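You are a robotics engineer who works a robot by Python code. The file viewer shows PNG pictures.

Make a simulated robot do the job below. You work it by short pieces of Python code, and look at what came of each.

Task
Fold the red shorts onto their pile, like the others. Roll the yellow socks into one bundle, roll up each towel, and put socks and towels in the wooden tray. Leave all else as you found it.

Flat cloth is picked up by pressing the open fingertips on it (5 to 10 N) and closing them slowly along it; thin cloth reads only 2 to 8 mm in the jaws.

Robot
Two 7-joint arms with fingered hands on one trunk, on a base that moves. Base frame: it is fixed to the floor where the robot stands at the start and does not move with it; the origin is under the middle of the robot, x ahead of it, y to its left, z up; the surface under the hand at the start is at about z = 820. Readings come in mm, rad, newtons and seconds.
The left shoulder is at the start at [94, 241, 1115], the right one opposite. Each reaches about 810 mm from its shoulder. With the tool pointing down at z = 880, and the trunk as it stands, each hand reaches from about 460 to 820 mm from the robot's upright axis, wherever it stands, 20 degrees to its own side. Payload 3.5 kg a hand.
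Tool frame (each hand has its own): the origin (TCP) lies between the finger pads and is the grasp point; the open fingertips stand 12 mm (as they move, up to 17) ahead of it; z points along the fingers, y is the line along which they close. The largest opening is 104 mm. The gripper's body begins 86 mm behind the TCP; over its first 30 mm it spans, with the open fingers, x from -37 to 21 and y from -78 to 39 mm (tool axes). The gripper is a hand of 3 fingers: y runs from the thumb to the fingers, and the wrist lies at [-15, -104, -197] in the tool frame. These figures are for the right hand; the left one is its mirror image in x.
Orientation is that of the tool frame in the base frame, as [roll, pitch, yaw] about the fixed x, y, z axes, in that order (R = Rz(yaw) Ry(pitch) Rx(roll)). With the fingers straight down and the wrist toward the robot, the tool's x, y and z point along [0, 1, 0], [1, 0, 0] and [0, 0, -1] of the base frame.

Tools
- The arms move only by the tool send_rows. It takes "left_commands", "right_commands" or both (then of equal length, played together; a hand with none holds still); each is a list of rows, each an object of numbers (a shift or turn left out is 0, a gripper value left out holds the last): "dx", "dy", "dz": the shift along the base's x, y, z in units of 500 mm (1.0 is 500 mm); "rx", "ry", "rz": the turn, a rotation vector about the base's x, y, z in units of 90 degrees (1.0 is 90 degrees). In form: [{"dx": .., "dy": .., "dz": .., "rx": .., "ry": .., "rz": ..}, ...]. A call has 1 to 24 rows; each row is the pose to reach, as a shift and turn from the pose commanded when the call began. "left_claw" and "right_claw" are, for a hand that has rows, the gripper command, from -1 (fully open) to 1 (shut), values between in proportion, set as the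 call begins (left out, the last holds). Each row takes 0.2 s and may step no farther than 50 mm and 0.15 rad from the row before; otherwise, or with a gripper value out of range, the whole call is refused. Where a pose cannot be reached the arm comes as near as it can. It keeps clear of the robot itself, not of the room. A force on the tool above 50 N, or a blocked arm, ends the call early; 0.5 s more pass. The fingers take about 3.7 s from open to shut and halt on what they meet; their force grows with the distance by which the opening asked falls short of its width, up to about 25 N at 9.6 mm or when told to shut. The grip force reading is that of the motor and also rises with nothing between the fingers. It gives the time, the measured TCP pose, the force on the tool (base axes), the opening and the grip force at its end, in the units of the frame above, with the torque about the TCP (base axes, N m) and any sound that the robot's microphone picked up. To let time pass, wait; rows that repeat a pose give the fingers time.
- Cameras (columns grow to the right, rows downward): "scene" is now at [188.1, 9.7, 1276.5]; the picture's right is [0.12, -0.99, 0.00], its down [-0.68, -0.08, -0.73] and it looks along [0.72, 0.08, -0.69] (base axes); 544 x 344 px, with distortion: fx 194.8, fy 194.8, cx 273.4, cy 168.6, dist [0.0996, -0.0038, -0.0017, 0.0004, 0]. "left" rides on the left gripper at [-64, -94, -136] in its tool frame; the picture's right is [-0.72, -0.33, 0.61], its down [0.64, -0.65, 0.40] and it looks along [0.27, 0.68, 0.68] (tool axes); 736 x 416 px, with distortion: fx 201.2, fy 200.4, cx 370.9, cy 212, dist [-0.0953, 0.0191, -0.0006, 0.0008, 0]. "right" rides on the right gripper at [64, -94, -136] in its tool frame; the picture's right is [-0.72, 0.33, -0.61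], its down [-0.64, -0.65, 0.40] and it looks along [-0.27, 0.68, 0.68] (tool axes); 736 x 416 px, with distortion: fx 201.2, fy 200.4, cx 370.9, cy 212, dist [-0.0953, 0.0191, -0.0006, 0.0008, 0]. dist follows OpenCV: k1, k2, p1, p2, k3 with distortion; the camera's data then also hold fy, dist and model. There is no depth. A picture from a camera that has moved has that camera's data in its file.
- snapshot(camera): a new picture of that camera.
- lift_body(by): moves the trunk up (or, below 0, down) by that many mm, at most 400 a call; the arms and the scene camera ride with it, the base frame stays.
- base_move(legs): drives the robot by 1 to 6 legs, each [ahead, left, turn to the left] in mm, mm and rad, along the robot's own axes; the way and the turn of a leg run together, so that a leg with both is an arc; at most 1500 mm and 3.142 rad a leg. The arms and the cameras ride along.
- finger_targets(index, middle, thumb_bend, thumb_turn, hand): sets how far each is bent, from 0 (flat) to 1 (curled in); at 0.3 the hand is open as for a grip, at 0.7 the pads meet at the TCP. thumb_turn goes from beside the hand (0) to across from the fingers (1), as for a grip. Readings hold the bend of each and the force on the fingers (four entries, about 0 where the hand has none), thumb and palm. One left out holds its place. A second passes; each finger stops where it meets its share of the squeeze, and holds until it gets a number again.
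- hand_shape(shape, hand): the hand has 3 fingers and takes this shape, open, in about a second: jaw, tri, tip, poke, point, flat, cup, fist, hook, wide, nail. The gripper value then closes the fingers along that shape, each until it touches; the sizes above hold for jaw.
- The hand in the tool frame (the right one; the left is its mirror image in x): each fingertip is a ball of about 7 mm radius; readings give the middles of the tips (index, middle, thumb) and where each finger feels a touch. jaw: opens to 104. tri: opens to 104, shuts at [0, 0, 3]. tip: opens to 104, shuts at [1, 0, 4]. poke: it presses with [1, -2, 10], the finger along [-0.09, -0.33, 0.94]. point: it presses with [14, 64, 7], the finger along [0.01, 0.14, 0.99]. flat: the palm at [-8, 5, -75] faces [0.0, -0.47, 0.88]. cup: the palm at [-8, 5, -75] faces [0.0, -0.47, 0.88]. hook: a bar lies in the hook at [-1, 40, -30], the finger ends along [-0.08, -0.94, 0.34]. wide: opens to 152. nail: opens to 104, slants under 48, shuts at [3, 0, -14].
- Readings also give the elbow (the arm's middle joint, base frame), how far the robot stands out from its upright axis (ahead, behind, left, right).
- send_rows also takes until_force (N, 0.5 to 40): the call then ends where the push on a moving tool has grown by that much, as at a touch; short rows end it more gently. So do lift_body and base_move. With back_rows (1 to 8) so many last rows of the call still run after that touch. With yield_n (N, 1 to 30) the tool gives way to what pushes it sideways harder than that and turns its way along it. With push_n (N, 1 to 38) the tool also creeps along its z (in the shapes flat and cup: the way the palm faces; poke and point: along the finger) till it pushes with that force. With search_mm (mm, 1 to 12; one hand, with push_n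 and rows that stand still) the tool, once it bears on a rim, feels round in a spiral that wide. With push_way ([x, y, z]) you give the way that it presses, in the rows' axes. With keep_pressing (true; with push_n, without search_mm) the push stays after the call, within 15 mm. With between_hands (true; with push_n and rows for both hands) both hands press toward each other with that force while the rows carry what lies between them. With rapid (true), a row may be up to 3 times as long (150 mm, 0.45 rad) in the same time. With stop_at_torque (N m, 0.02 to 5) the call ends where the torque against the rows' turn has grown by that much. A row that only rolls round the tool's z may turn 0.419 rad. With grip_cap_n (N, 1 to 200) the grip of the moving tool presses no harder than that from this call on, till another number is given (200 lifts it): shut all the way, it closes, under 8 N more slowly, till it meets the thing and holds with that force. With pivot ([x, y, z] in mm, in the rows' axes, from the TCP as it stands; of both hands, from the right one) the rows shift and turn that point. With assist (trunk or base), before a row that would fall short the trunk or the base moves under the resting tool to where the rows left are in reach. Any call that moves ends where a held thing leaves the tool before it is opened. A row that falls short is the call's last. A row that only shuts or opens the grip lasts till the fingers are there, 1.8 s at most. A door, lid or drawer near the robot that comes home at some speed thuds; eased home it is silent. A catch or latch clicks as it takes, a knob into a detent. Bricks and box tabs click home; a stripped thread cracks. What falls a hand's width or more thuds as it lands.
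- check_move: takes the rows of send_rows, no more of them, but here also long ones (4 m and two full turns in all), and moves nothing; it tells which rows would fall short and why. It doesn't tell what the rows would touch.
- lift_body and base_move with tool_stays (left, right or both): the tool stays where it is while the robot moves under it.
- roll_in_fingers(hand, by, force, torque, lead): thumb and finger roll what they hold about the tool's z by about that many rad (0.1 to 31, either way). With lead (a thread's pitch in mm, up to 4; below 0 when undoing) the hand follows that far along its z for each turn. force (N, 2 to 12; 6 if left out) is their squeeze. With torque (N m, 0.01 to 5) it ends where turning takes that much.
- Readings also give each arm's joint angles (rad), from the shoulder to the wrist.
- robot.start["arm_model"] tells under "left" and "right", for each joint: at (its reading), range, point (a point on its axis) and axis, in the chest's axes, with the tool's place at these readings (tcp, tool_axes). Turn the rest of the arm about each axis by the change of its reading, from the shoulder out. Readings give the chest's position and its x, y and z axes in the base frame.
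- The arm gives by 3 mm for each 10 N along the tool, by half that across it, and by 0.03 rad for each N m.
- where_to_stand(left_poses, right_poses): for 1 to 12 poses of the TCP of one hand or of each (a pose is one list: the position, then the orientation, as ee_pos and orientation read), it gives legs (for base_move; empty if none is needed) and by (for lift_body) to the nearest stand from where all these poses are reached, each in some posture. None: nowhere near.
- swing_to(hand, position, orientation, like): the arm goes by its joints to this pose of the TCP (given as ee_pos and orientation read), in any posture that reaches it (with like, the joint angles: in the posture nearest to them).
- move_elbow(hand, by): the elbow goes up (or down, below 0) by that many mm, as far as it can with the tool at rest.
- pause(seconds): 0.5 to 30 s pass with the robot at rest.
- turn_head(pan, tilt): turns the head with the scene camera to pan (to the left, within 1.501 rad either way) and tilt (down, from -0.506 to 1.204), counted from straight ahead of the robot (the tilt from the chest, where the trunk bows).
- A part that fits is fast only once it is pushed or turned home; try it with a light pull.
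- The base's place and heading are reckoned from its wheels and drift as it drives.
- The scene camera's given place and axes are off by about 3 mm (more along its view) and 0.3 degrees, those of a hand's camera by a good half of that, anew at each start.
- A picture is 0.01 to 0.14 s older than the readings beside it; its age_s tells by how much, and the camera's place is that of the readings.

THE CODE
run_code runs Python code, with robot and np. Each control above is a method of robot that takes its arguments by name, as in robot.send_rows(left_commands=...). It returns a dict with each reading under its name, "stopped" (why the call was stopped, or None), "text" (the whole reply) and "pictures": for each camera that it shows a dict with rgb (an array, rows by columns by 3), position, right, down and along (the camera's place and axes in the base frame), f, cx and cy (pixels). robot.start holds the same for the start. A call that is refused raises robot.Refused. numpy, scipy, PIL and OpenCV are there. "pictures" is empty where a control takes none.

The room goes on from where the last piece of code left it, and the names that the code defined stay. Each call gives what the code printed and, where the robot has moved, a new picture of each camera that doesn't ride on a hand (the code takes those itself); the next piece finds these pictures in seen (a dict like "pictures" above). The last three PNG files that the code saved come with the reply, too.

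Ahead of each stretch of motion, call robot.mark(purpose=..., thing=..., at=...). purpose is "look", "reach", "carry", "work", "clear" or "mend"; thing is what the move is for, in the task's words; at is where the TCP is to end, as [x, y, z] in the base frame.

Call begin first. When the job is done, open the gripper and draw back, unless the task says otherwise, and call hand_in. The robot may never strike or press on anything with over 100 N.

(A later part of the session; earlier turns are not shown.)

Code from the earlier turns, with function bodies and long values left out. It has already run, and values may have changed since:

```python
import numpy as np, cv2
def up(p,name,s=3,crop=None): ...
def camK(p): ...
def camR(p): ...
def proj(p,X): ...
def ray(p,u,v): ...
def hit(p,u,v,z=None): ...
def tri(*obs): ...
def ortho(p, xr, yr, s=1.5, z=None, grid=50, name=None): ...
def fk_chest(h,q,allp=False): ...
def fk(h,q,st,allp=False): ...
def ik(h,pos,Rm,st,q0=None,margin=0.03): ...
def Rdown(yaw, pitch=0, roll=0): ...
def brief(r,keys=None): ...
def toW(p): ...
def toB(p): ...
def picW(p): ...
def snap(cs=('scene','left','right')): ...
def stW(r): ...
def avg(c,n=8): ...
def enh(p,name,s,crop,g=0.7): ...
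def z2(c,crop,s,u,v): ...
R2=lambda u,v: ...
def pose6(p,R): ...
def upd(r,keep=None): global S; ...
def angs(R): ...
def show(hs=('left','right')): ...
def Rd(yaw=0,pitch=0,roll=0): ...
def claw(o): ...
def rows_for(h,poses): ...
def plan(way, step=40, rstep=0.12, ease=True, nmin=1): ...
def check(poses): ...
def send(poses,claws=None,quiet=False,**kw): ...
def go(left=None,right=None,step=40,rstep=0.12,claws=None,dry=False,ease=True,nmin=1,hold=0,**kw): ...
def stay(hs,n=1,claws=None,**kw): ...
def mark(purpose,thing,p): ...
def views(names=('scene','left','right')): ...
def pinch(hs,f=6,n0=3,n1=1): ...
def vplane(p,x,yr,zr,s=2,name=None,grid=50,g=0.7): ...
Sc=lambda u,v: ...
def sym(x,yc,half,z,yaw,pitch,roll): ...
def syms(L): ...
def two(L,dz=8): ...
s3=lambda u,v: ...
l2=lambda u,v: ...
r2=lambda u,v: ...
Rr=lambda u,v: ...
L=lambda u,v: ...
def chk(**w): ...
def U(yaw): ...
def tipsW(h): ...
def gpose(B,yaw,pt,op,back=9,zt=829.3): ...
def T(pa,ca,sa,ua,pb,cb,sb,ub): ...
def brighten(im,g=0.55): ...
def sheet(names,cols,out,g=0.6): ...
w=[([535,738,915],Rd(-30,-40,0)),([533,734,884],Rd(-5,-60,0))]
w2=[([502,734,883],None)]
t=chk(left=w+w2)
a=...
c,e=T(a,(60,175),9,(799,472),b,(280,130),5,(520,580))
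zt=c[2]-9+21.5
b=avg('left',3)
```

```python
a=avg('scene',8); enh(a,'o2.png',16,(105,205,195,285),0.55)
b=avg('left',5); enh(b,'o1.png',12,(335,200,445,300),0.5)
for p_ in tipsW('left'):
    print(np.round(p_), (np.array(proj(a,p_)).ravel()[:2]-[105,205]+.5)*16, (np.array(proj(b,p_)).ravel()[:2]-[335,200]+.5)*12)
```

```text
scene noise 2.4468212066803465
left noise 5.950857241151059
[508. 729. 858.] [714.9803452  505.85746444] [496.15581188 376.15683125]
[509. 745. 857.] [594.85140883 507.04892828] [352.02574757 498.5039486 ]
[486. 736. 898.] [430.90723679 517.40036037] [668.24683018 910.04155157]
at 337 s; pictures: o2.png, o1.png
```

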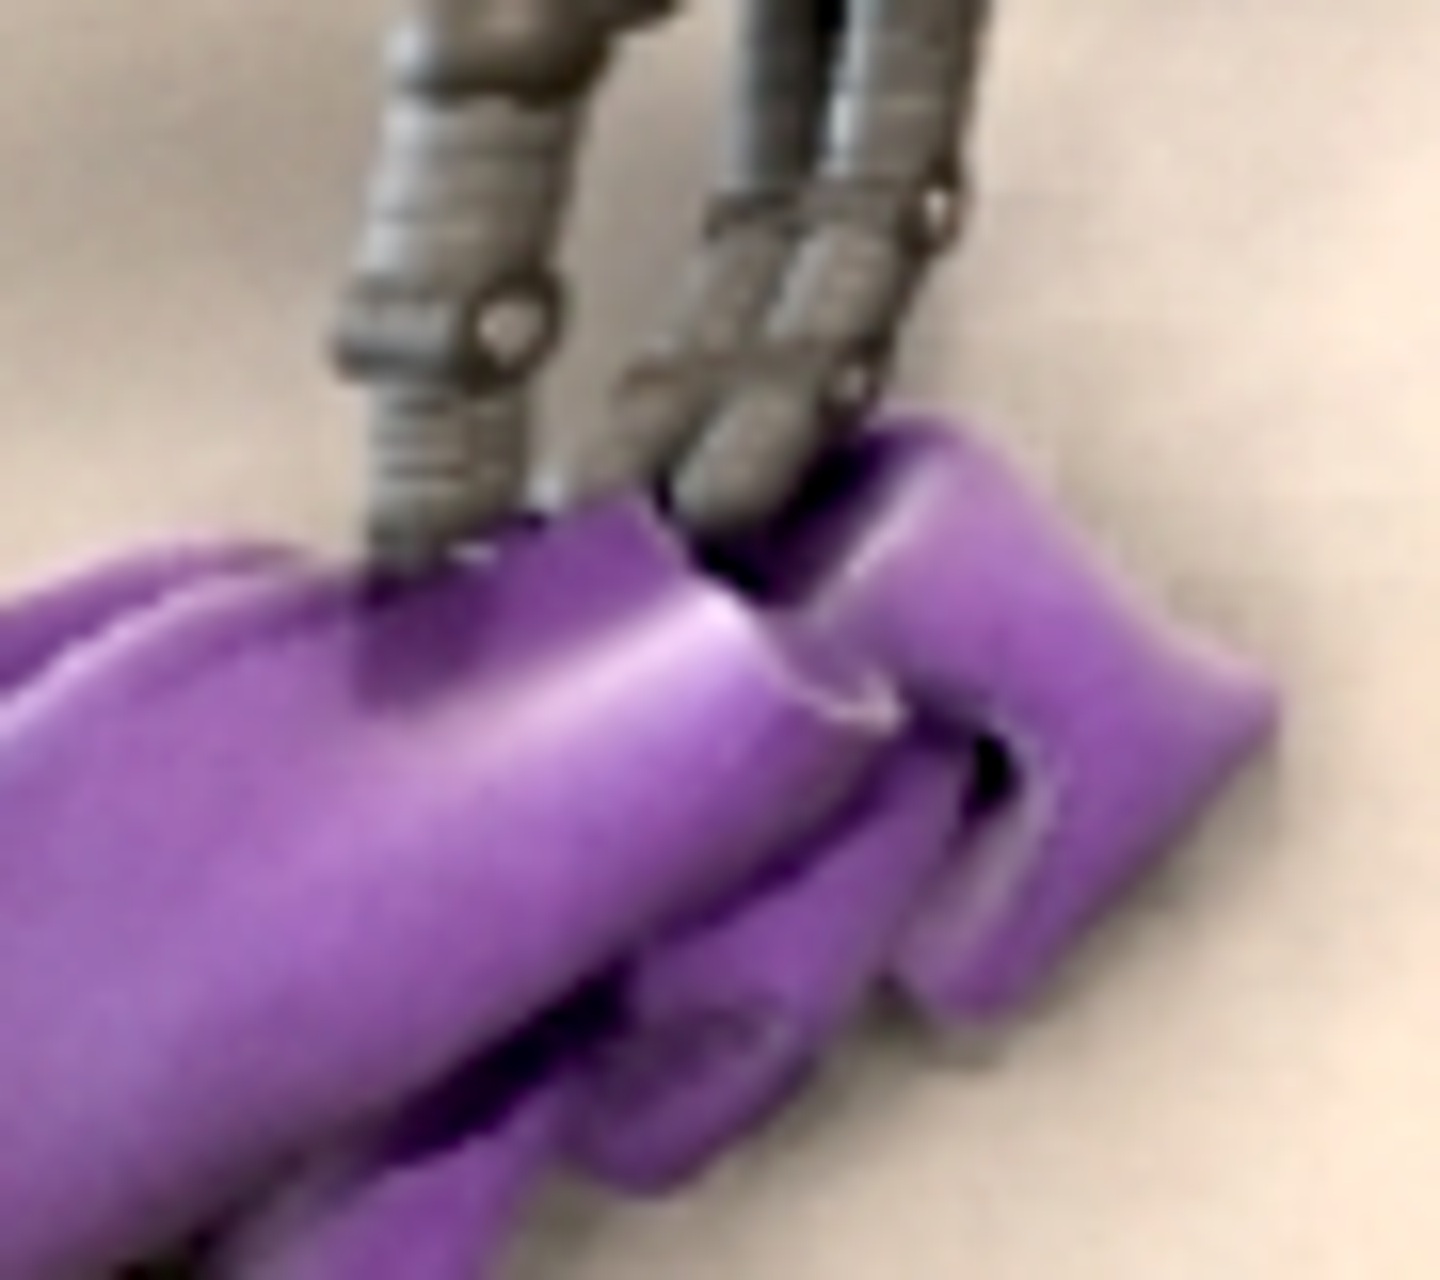

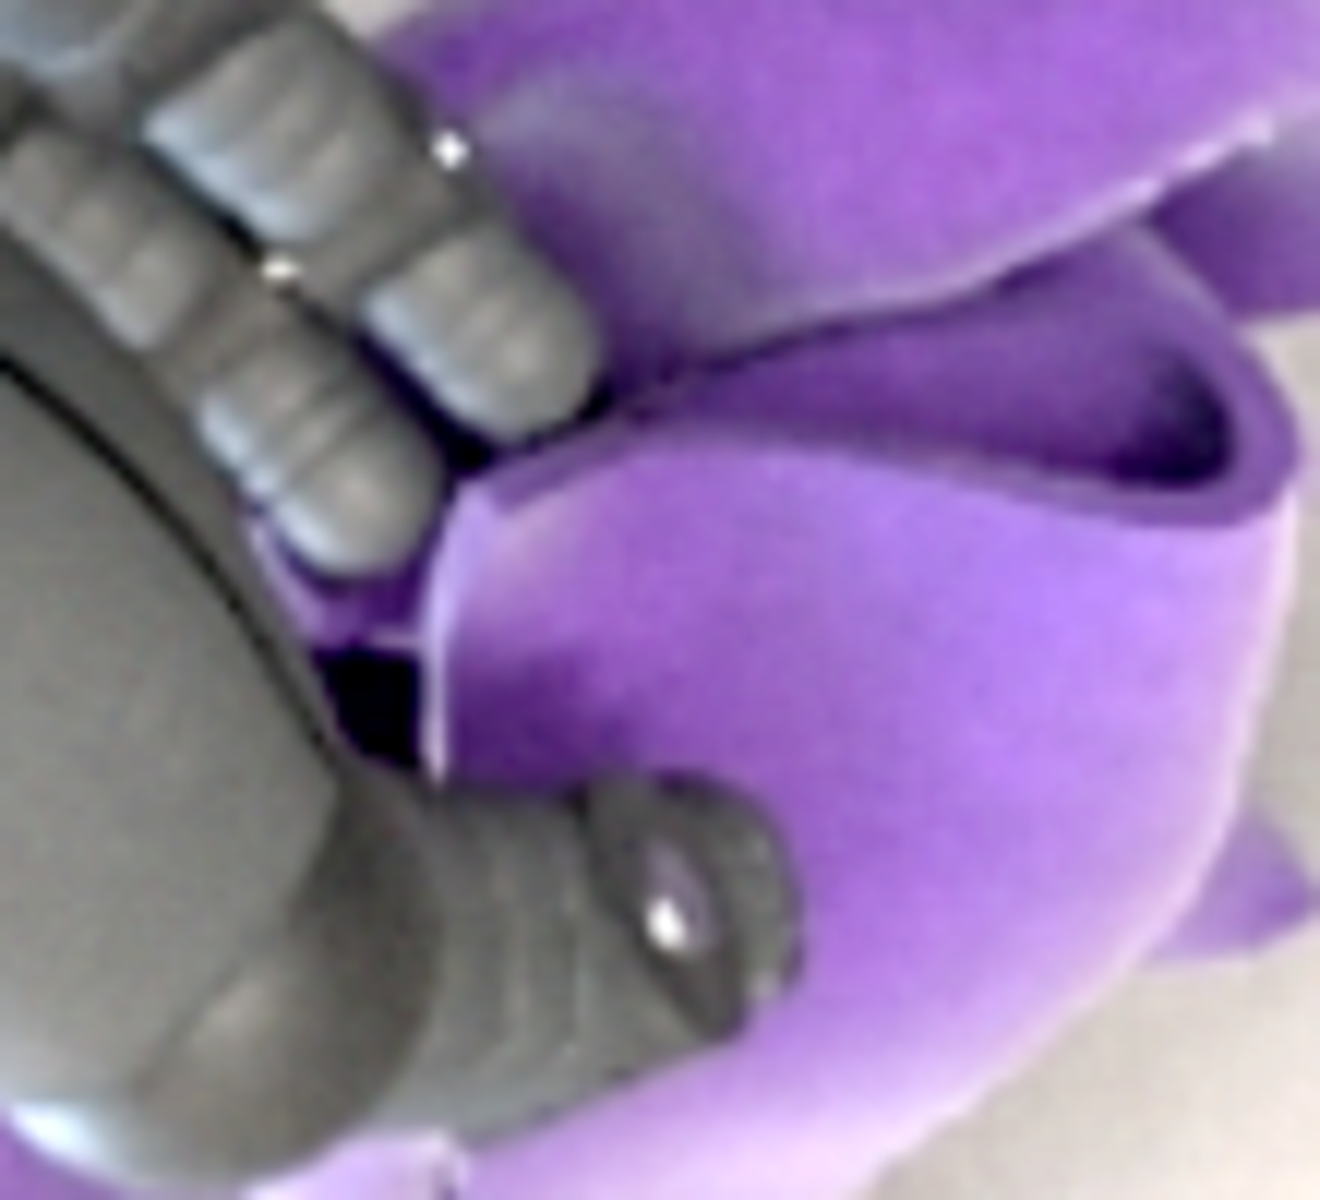

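```python
mark('reach','purple towel',[486,734,870])
go(left=[([492,734,876],Rd(-5,-38,0)),([486,734,869],Rd(-5,-16,0))],step=10,quiet=True)
print(tipsW('left'))
stay(['left'],4,claws={'left':-100},quiet=True) if False else None
import inspect
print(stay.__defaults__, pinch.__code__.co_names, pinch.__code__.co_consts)
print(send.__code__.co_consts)
```

```text
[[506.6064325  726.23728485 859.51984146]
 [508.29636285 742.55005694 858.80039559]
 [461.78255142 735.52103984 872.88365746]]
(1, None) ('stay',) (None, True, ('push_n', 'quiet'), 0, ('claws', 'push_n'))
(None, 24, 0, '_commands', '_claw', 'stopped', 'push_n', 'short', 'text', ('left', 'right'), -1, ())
at 339 s; pictures: scene
```

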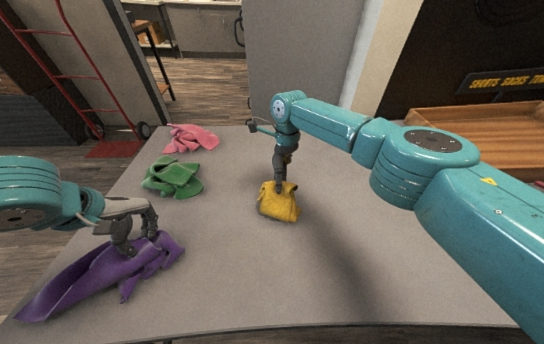

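```python
mark('carry','purple towel',[486,725,960])
stay(['left'],1,claws={'left':0})
go(left=[([488,728,960],Rd(-5,0,0))],step=20)
a=avg('scene',4); enh(a,'o2.png',7,(10,150,220,335),0.55)
b=avg('left',4); enh(b,'o1.png',4,(250,130,600,400),0.5)
```

```text
t 341.6 stopped None base [ 8.1850e+01  4.5628e+02 -2.0000e-02] chest [ 157.  456. 1123.] {}
  left [486.4 733.5 868.9] ypr [ -5. -16.  -0.] F [0.8 0.3 1.7] open 0.0 grip 24.8 ff [0.0, 0.1, 0.0, 0.1, 0.0, 0.0]
  >> left joints allow a turn about the tool's z of: [3.84, -1.92]
t 343.0 stopped None base [ 8.1850e+01  4.5628e+02 -2.0000e-02] chest [ 157.  456. 1123.] {}
  left [489.5 731.  924.3] ypr [-5. -7.  0.] F [ 1.1 -0.3  0.3] open 0.0 grip 14.2 ff [0.1, 0.0, 0.0, 0.0, 0.1, 0.1]
  >> left hand out of reach, approached as far as the arm can: row 4 (row 4: joint 4 at its end (1 is at the shoulder); short by 9.0 mm and 0.035 rad)
  >> left joints allow a turn about the tool's z of: [4.014, 0.0]
scene noise 2.5694272258321935
left noise 1.8541035221571907
at 345 s; pictures: scene, o2.png, o1.png
```

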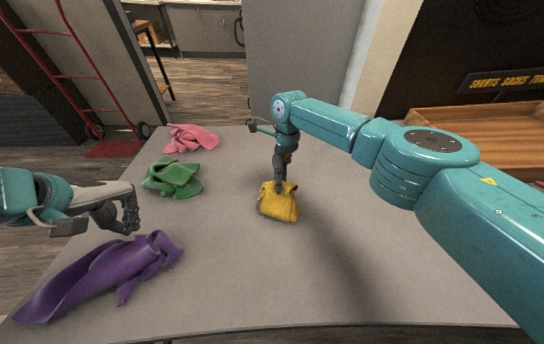

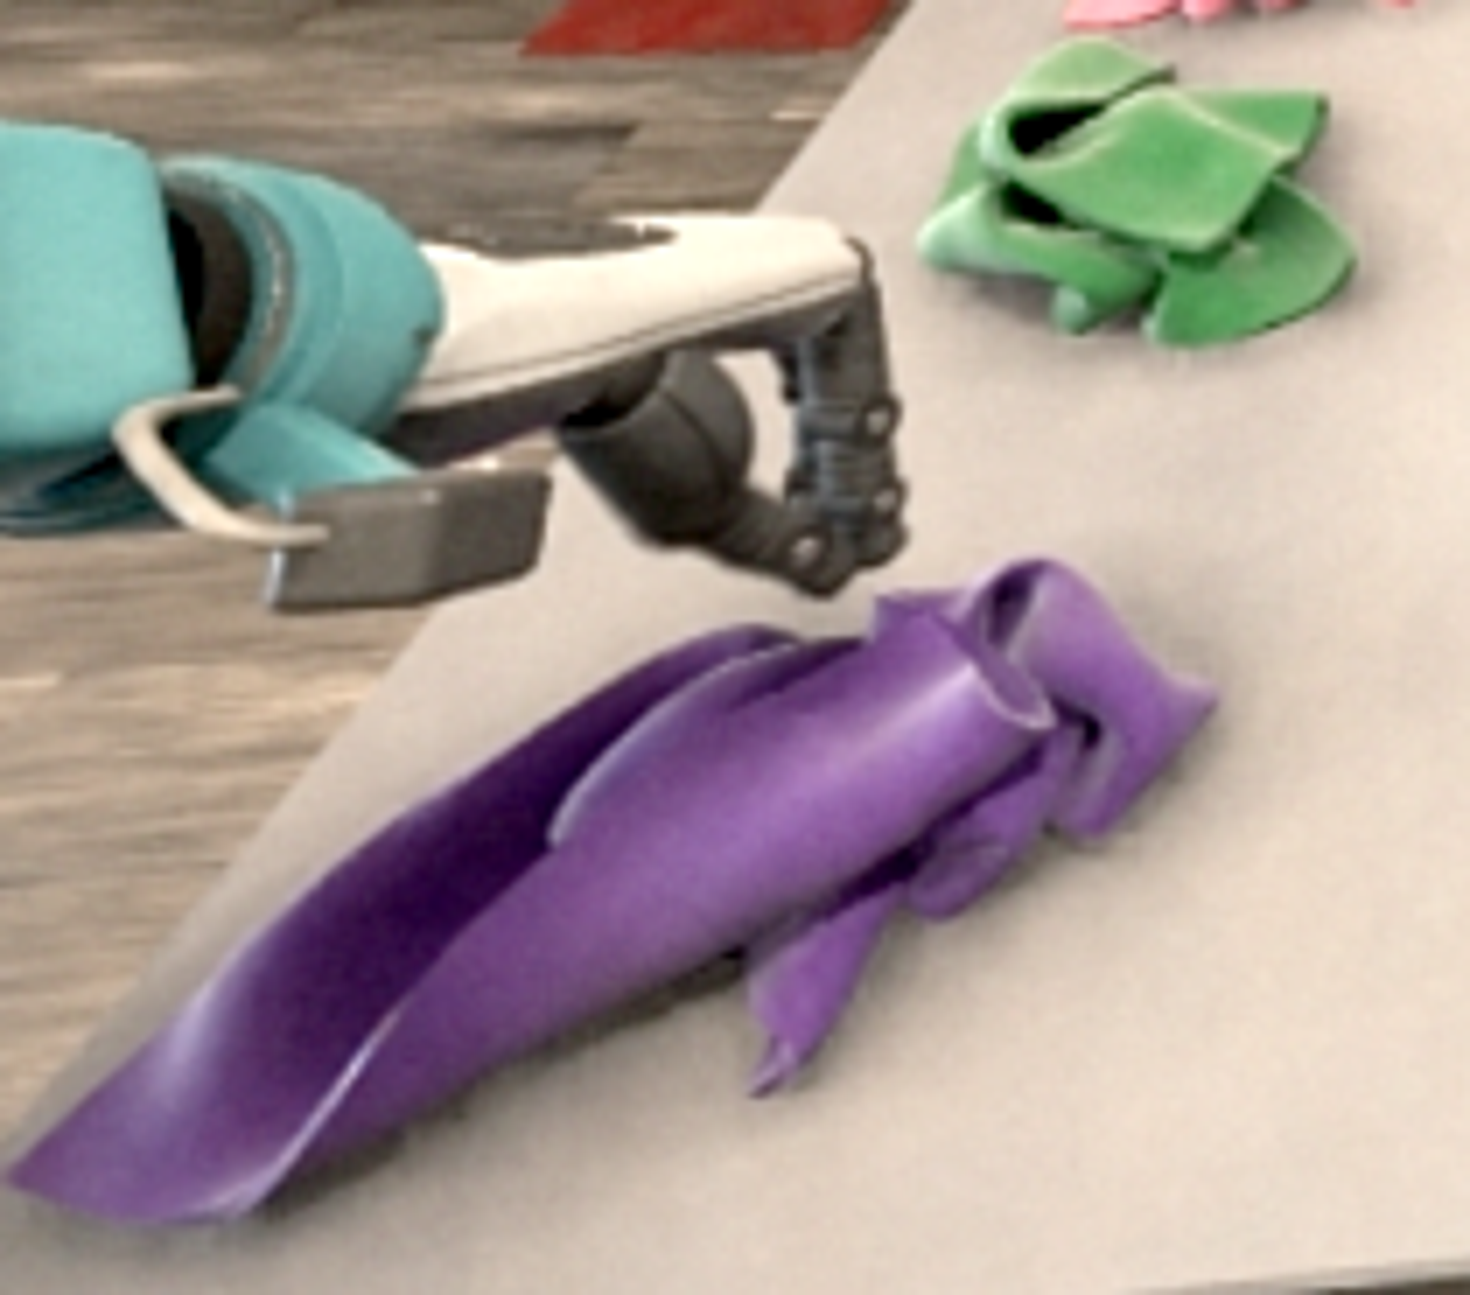

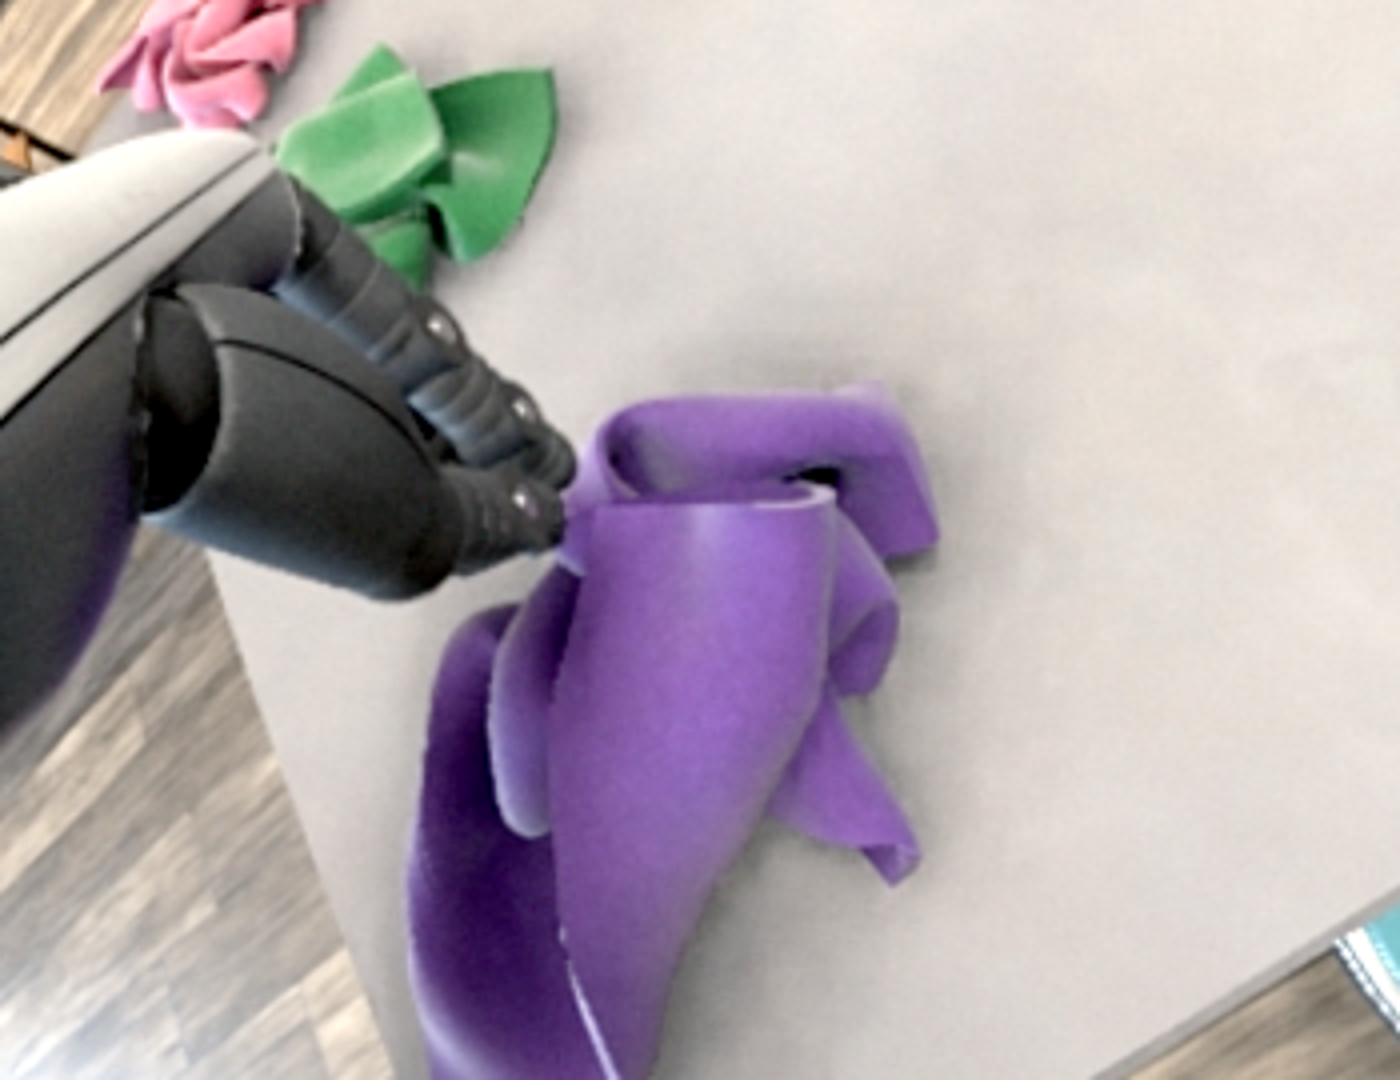

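```python
a=avg('scene',6); b=avg('left',5)
ortho(a,(330,560),(740,950),4,z=826,grid=20,name='t1.png'); ortho(b,(330,560),(740,950),4,z=826,grid=20,name='t2.png')
sheet(['t1.png','t2.png'],2,'o1.png')
enh(a,'o2.png',12,(0,255,110,344),0.55)
```

```text
scene noise 2.451683980278158
left noise 3.051573822463768
at 348 s; pictures: t2.png, o1.png, o2.png
```

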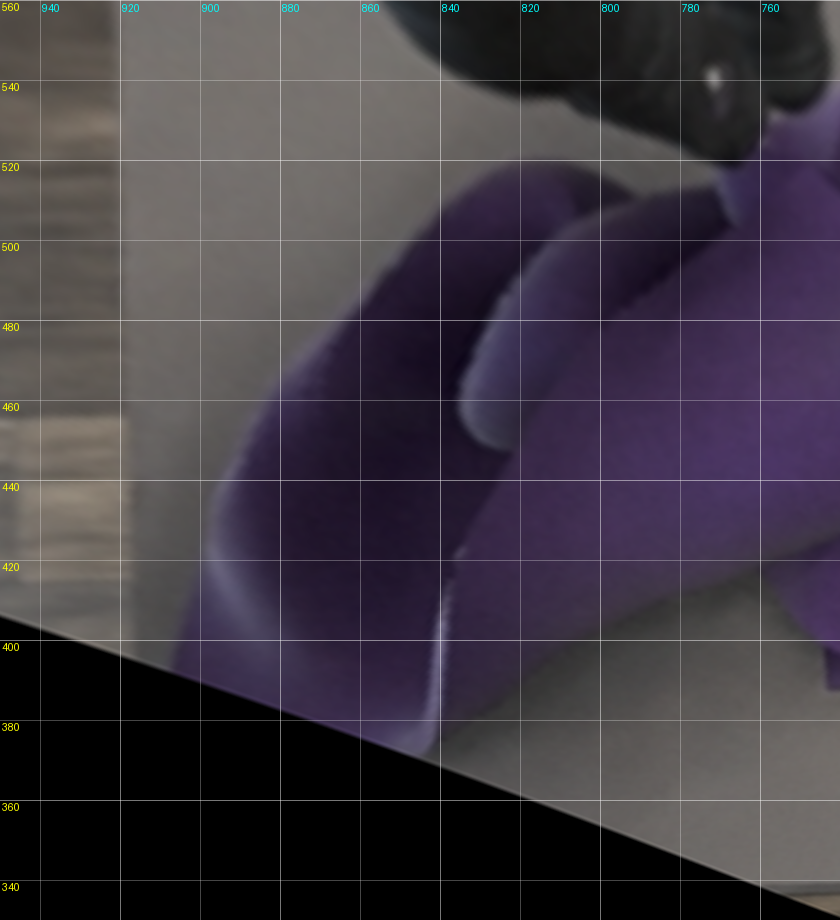

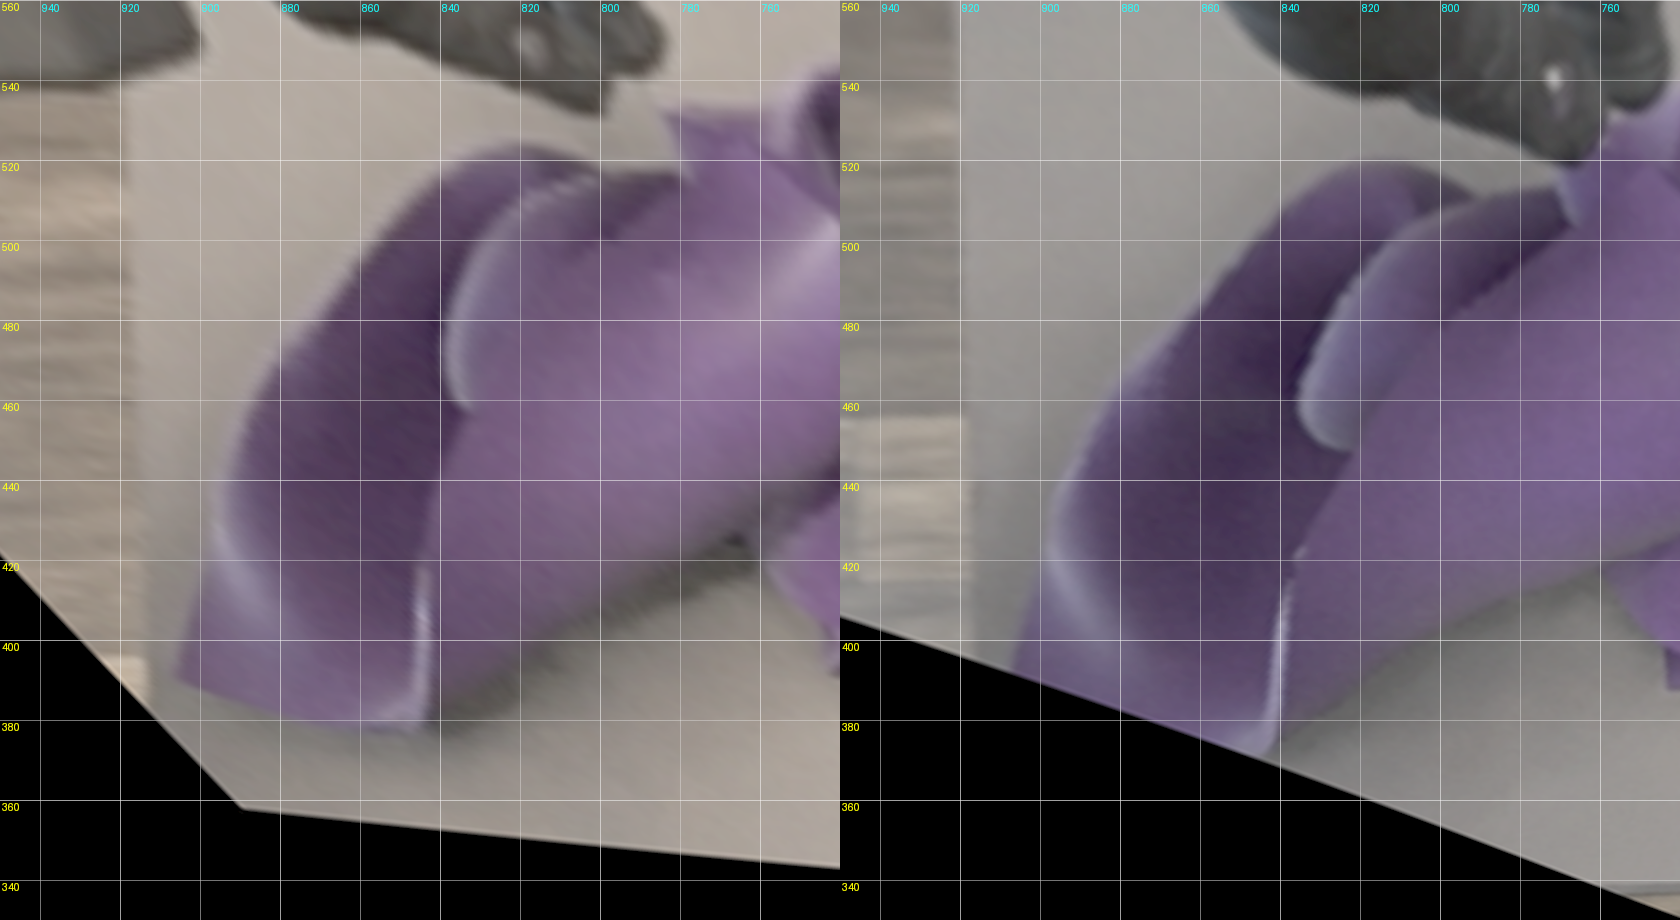

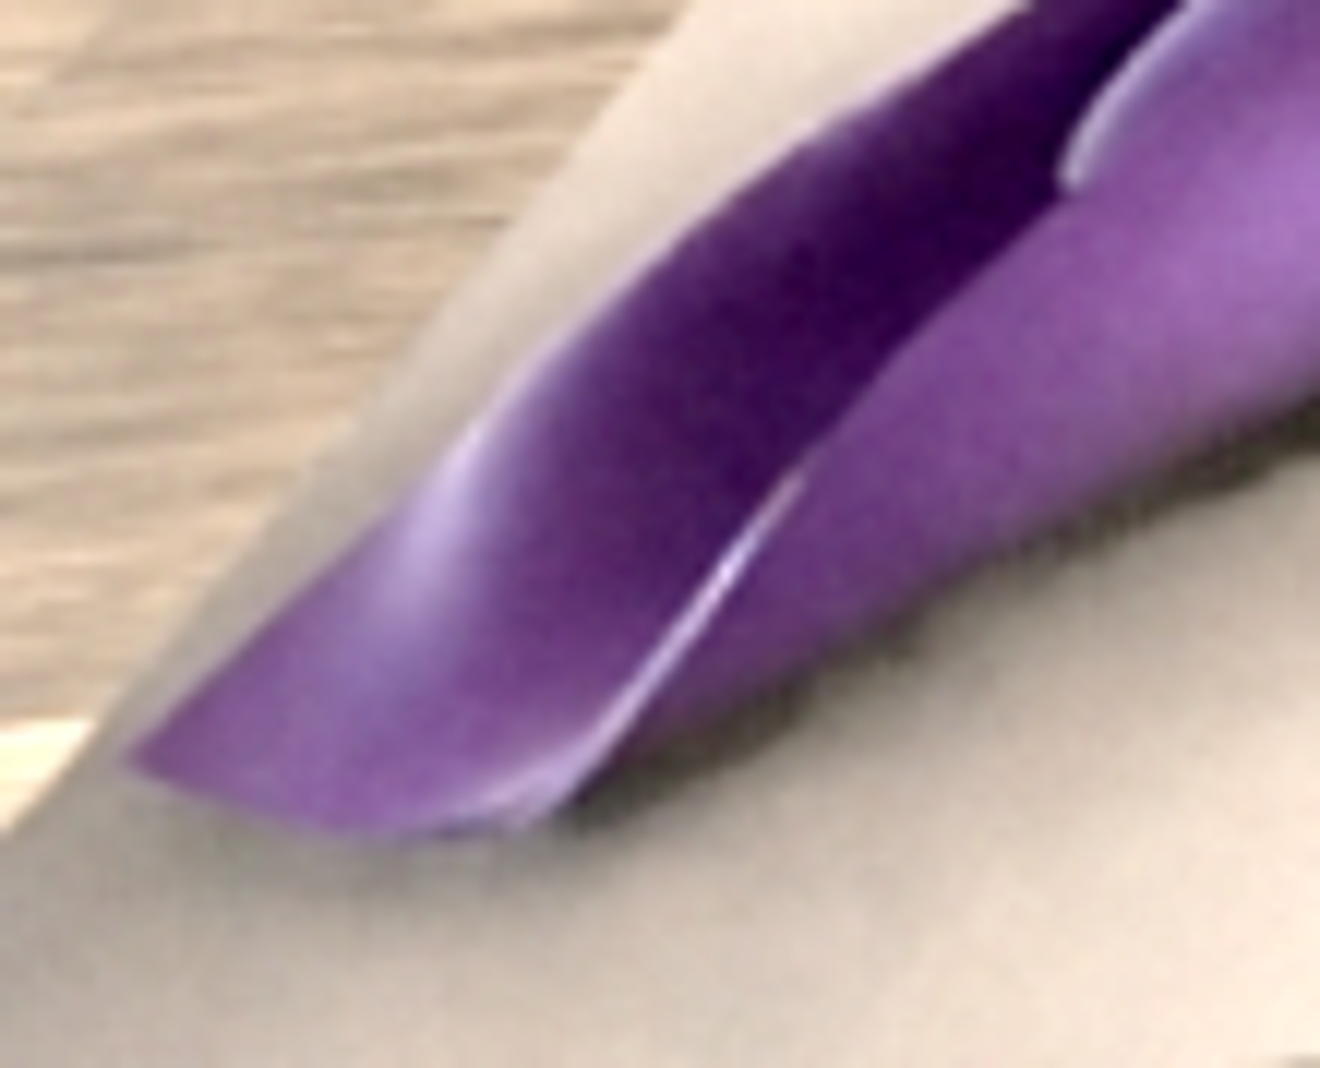

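```python
w=[([455,815,925],Rd(-35,0,0)),([408,873,880],Rd(-52,0,0)),([408,873,852],None)]
w3=[([408,873,832],None),([440,850,930],Rd(-52,0,0)),([560,760,1130],Rd(-45,25,0))]
t=check(plan({'left':w+w3},100,0.4)); print(t[:400] if 'short' in t else 'ok')
if 'short' not in t:
    mark('mend','purple towel',[408,873,834])
    go(left=w,claws={'left':42},step=25,quiet=True)
    b=avg('left',3); ortho(b,(330,500),(780,950),5,z=826,grid=20,name='t2.png'); sheet(['t2.png'],1,'o1.png')
    print(tipsW('left'))
```

```text
ok
left noise 1.804993424261427
[[421.2531669  846.70701127 847.67117502]
 [433.8728298  857.83461333 848.03253464]
 [389.17010859 895.02587779 847.73831493]]
at 353 s; pictures: scene, t2.png, o1.png
```

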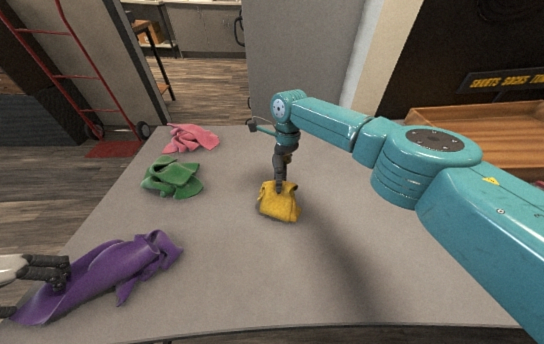

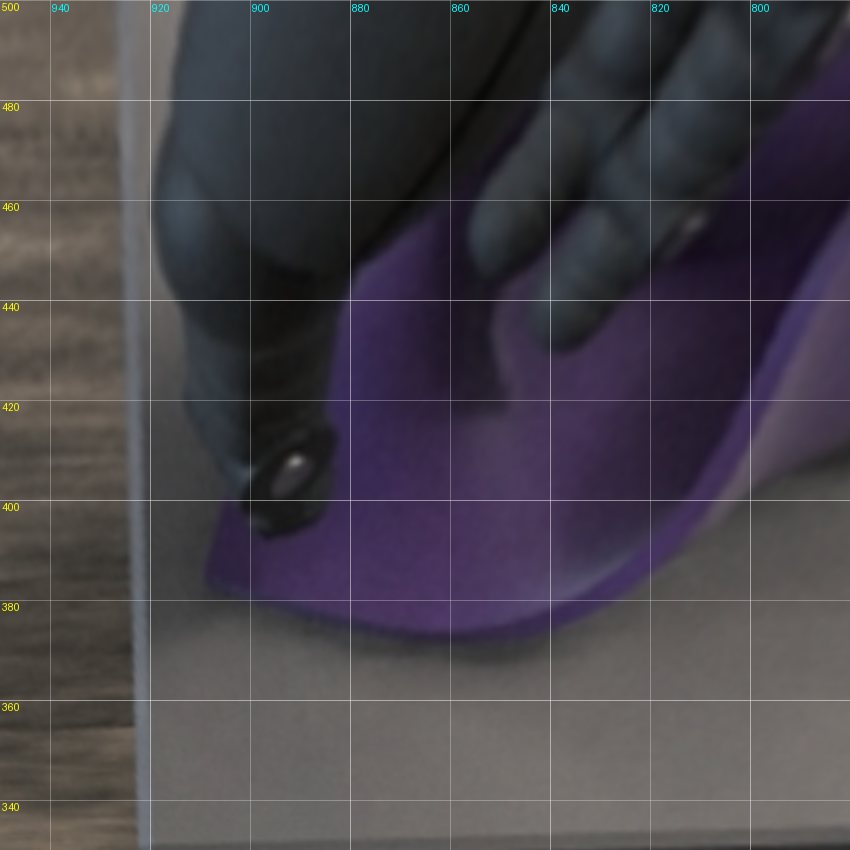

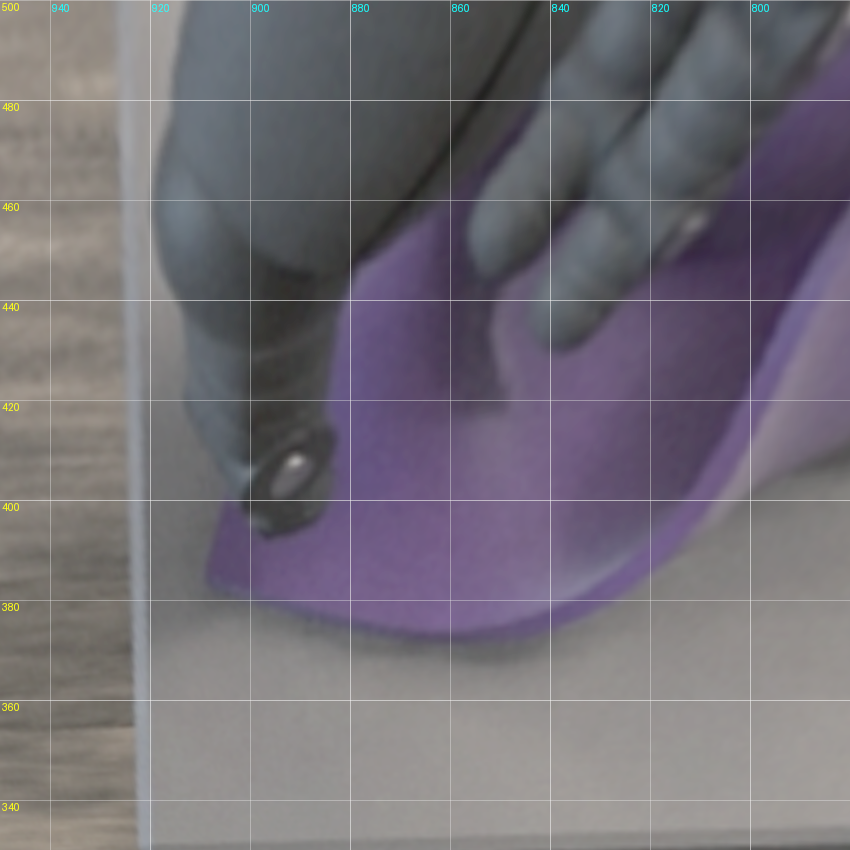

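```python
go(left=[([408,874,826],None)],step=5,ease=False,until_force=4,quiet=True)
pinch(['left'],f=7)
w=[([420,860,930],Rd(-52,5,0)),([470,800,1110],Rd(-52,25,0)),([530,700,1300],Rd(-50,50,0))]
t=check(plan({'left':w},60,0.3)); print(t[:400] if 'short' in t else 'ok')
if 'short' not in t:
    mark('carry','purple towel',w[-1][0])
    go(left=w,step=35)
    views()
```

```text
t 357.4 stopped None base [ 8.1850e+01  4.5628e+02 -2.0000e-02] chest [ 157.  456. 1121.] {}
  left [407.8 873.1 834.4] ypr [-52.   0.  -0.] F [-0.3 -0.2  6.8] open 0.0 grip 25.3 ff [0.1, 0.0, 0.1, 0.0, 0.1, 0.1]
  >> left joints allow a turn about the tool's z of: [2.967, -0.524]
ok
t 361.1 stopped None base [ 8.1850e+01  4.5628e+02 -2.0000e-02] chest [ 158.  456. 1121.] {}
  left [ 529.9  700.3 1297.9] ypr [-50.  50.  -0.] F [ 0.6 -0.7 -2.8] open 0.0 grip 25.2 ff [0.0, 0.0, 0.1, 0.0, 0.0, 0.0]
  >> left joints allow a turn about the tool's z of: [2.793, -3.142]
at 361 s; pictures: scene, o1.png, o2.png, o3.png
```

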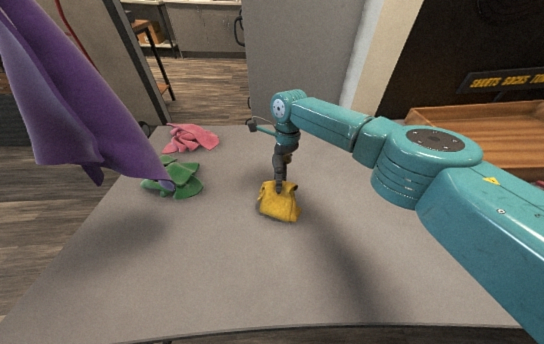

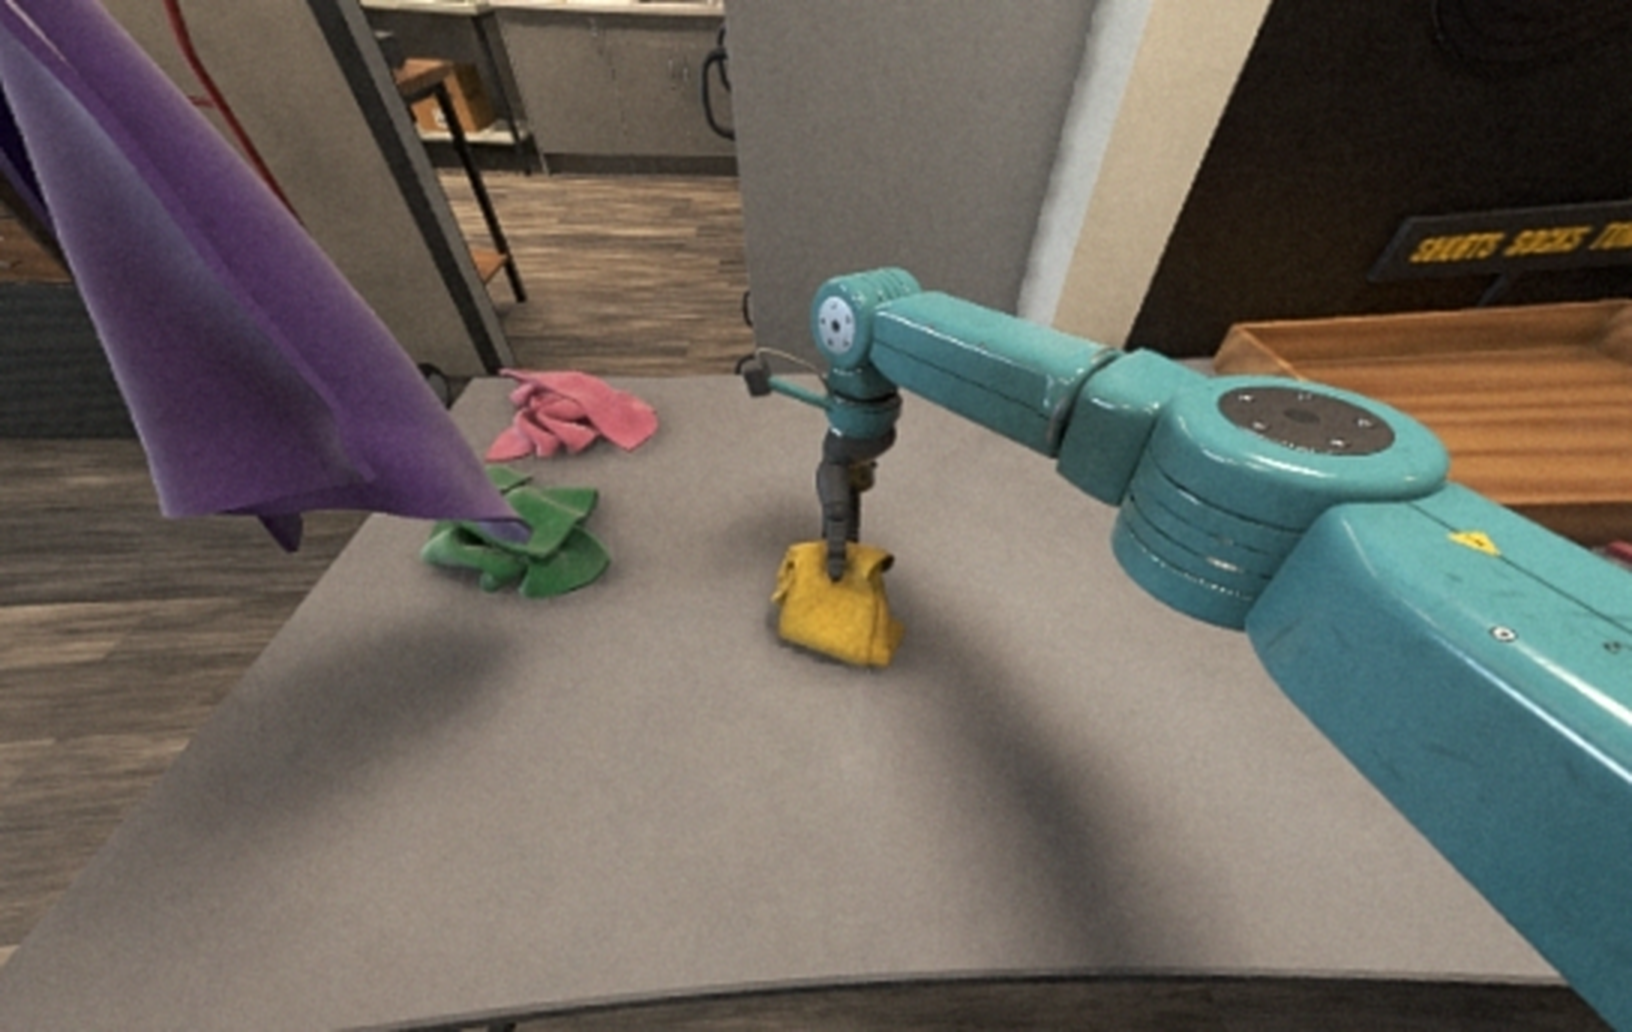

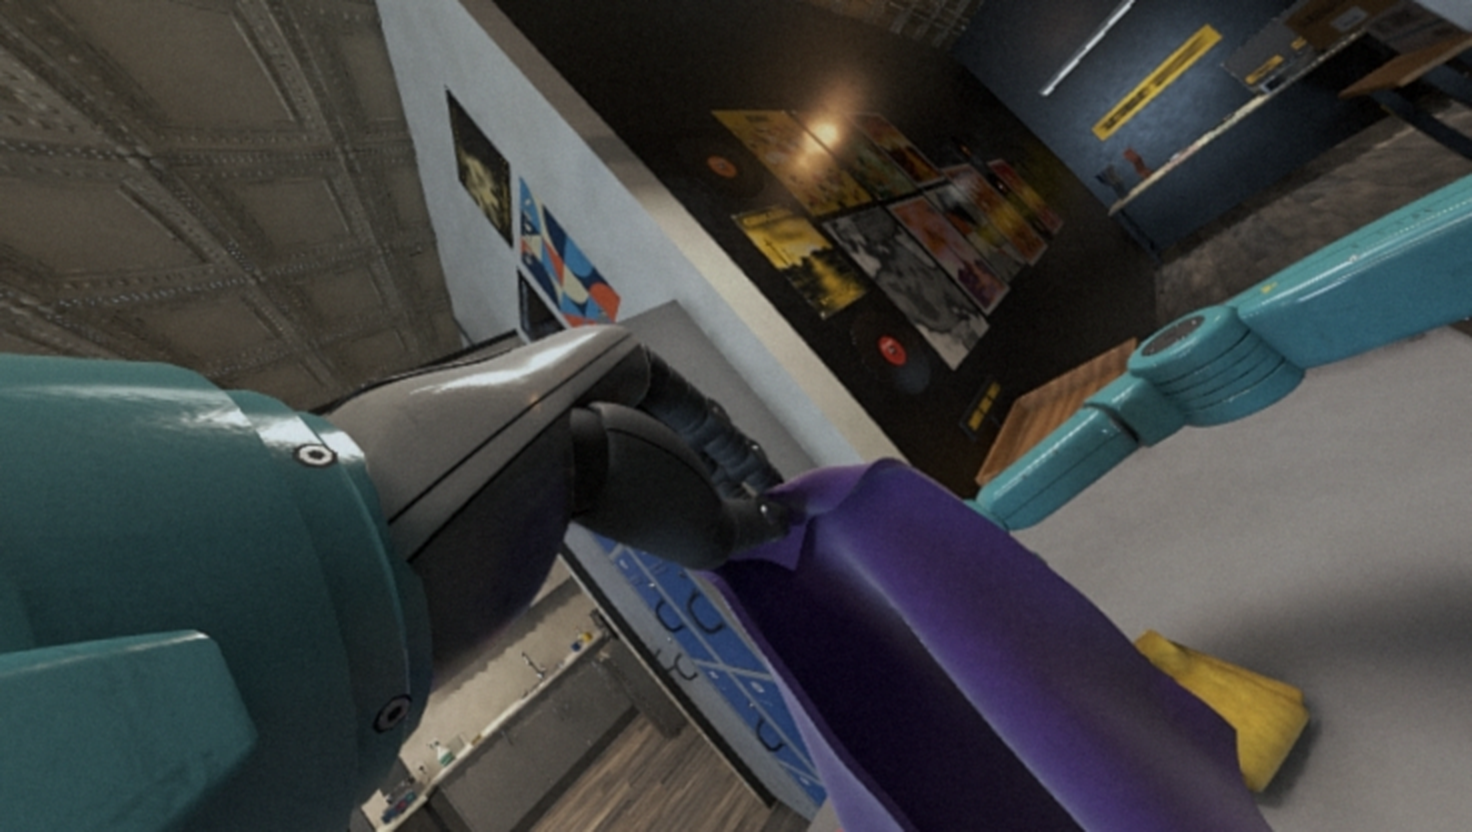

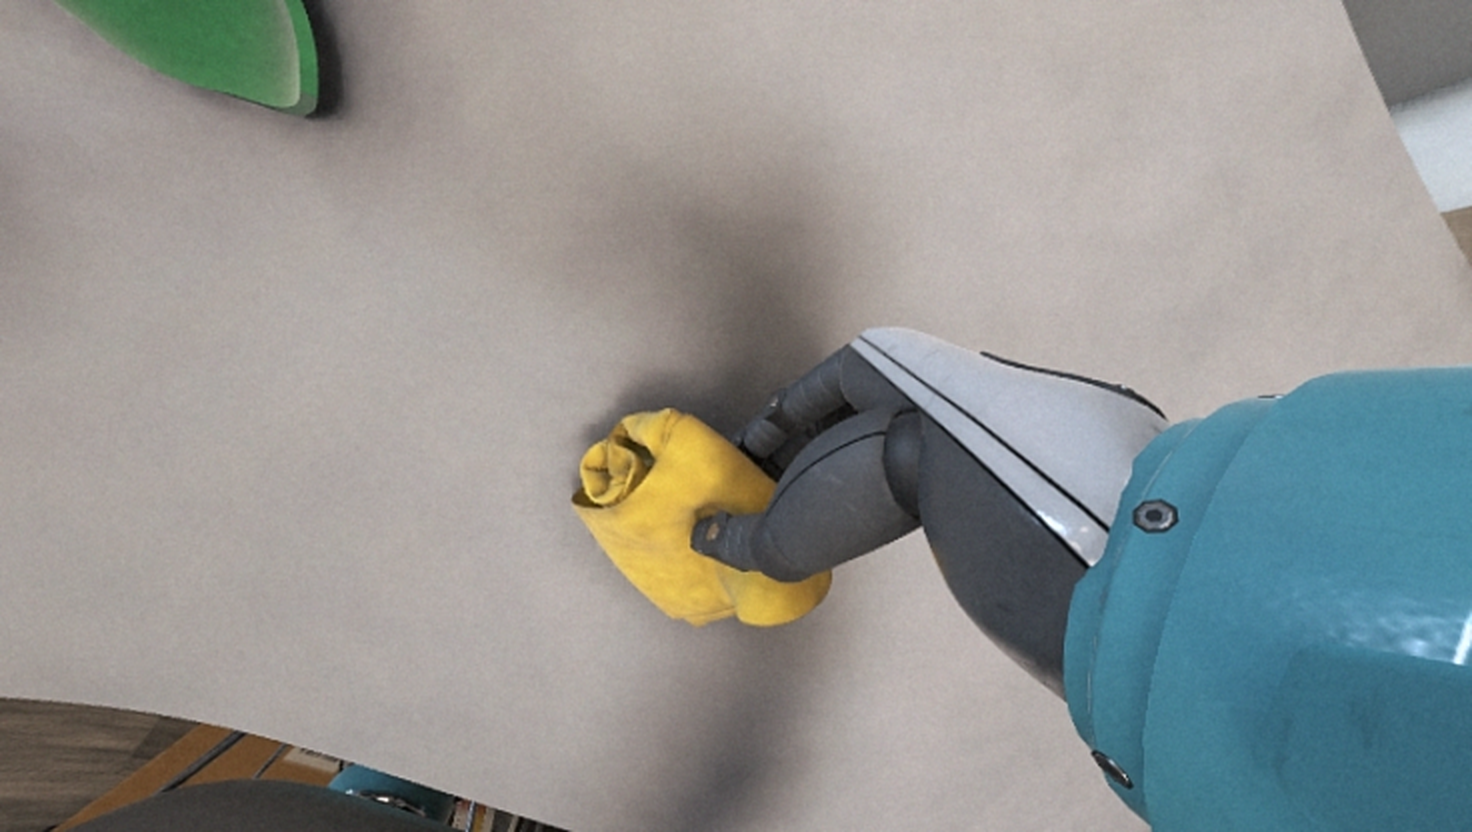

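```python
w=[([622,420,910],Rd(-10,-35,0)),([640,300,1010],Rd(-45,-15,0)),([680,170,1030],Rd(-85,-10,0))]
t=check(plan({'right':w},60,0.3)); print(t[:400] if 'short' in t else 'ok')
if 'short' not in t:
    mark('carry','yellow socks',[750,-230,880])
    stay(['right'],1,claws={'right':5},quiet=True)
    go(right=w,step=35)
    r=robot.base_move(legs=[[58,-385,0.02]]); upd(r); show()
    views()
```

```text
ok
t 368.7 stopped None base [ 8.1850e+01  4.5628e+02 -2.0000e-02] chest [ 157.  456. 1122.] {}
  right [ 679.4  169.7 1030.1] ypr [-84. -10.  -0.] F [-0.2  0.1 -0.4] open 6.6 grip 4.6 ff [0.0, 0.1, 0.1, 0.0, 0.0, 0.0]
  >> right joints allow a turn about the tool's z of: [0.698, -3.142]
t 371.6 stopped None base [136.76  69.82  -0.  ] chest [ 210.   71. 1122.] {}
  left [ 578.3  322.4 1297.9] ypr [-48.  50.  -0.] F [ 0.4 -1.2 -2.8] open 0.0 grip 25.1 ff [0.0, 0.0, 0.0, 0.0, 0.0, 0.0]
  right [ 737.9 -205.2 1029.8] ypr [-84. -10.  -0.] F [-0.3 -0.1 -0.8] open 6.8 grip 4.6 ff [0.1, 0.1, 0.2, 0.0, 0.0, 0.0]
at 372 s; pictures: scene, o1.png, o2.png, o3.png
```

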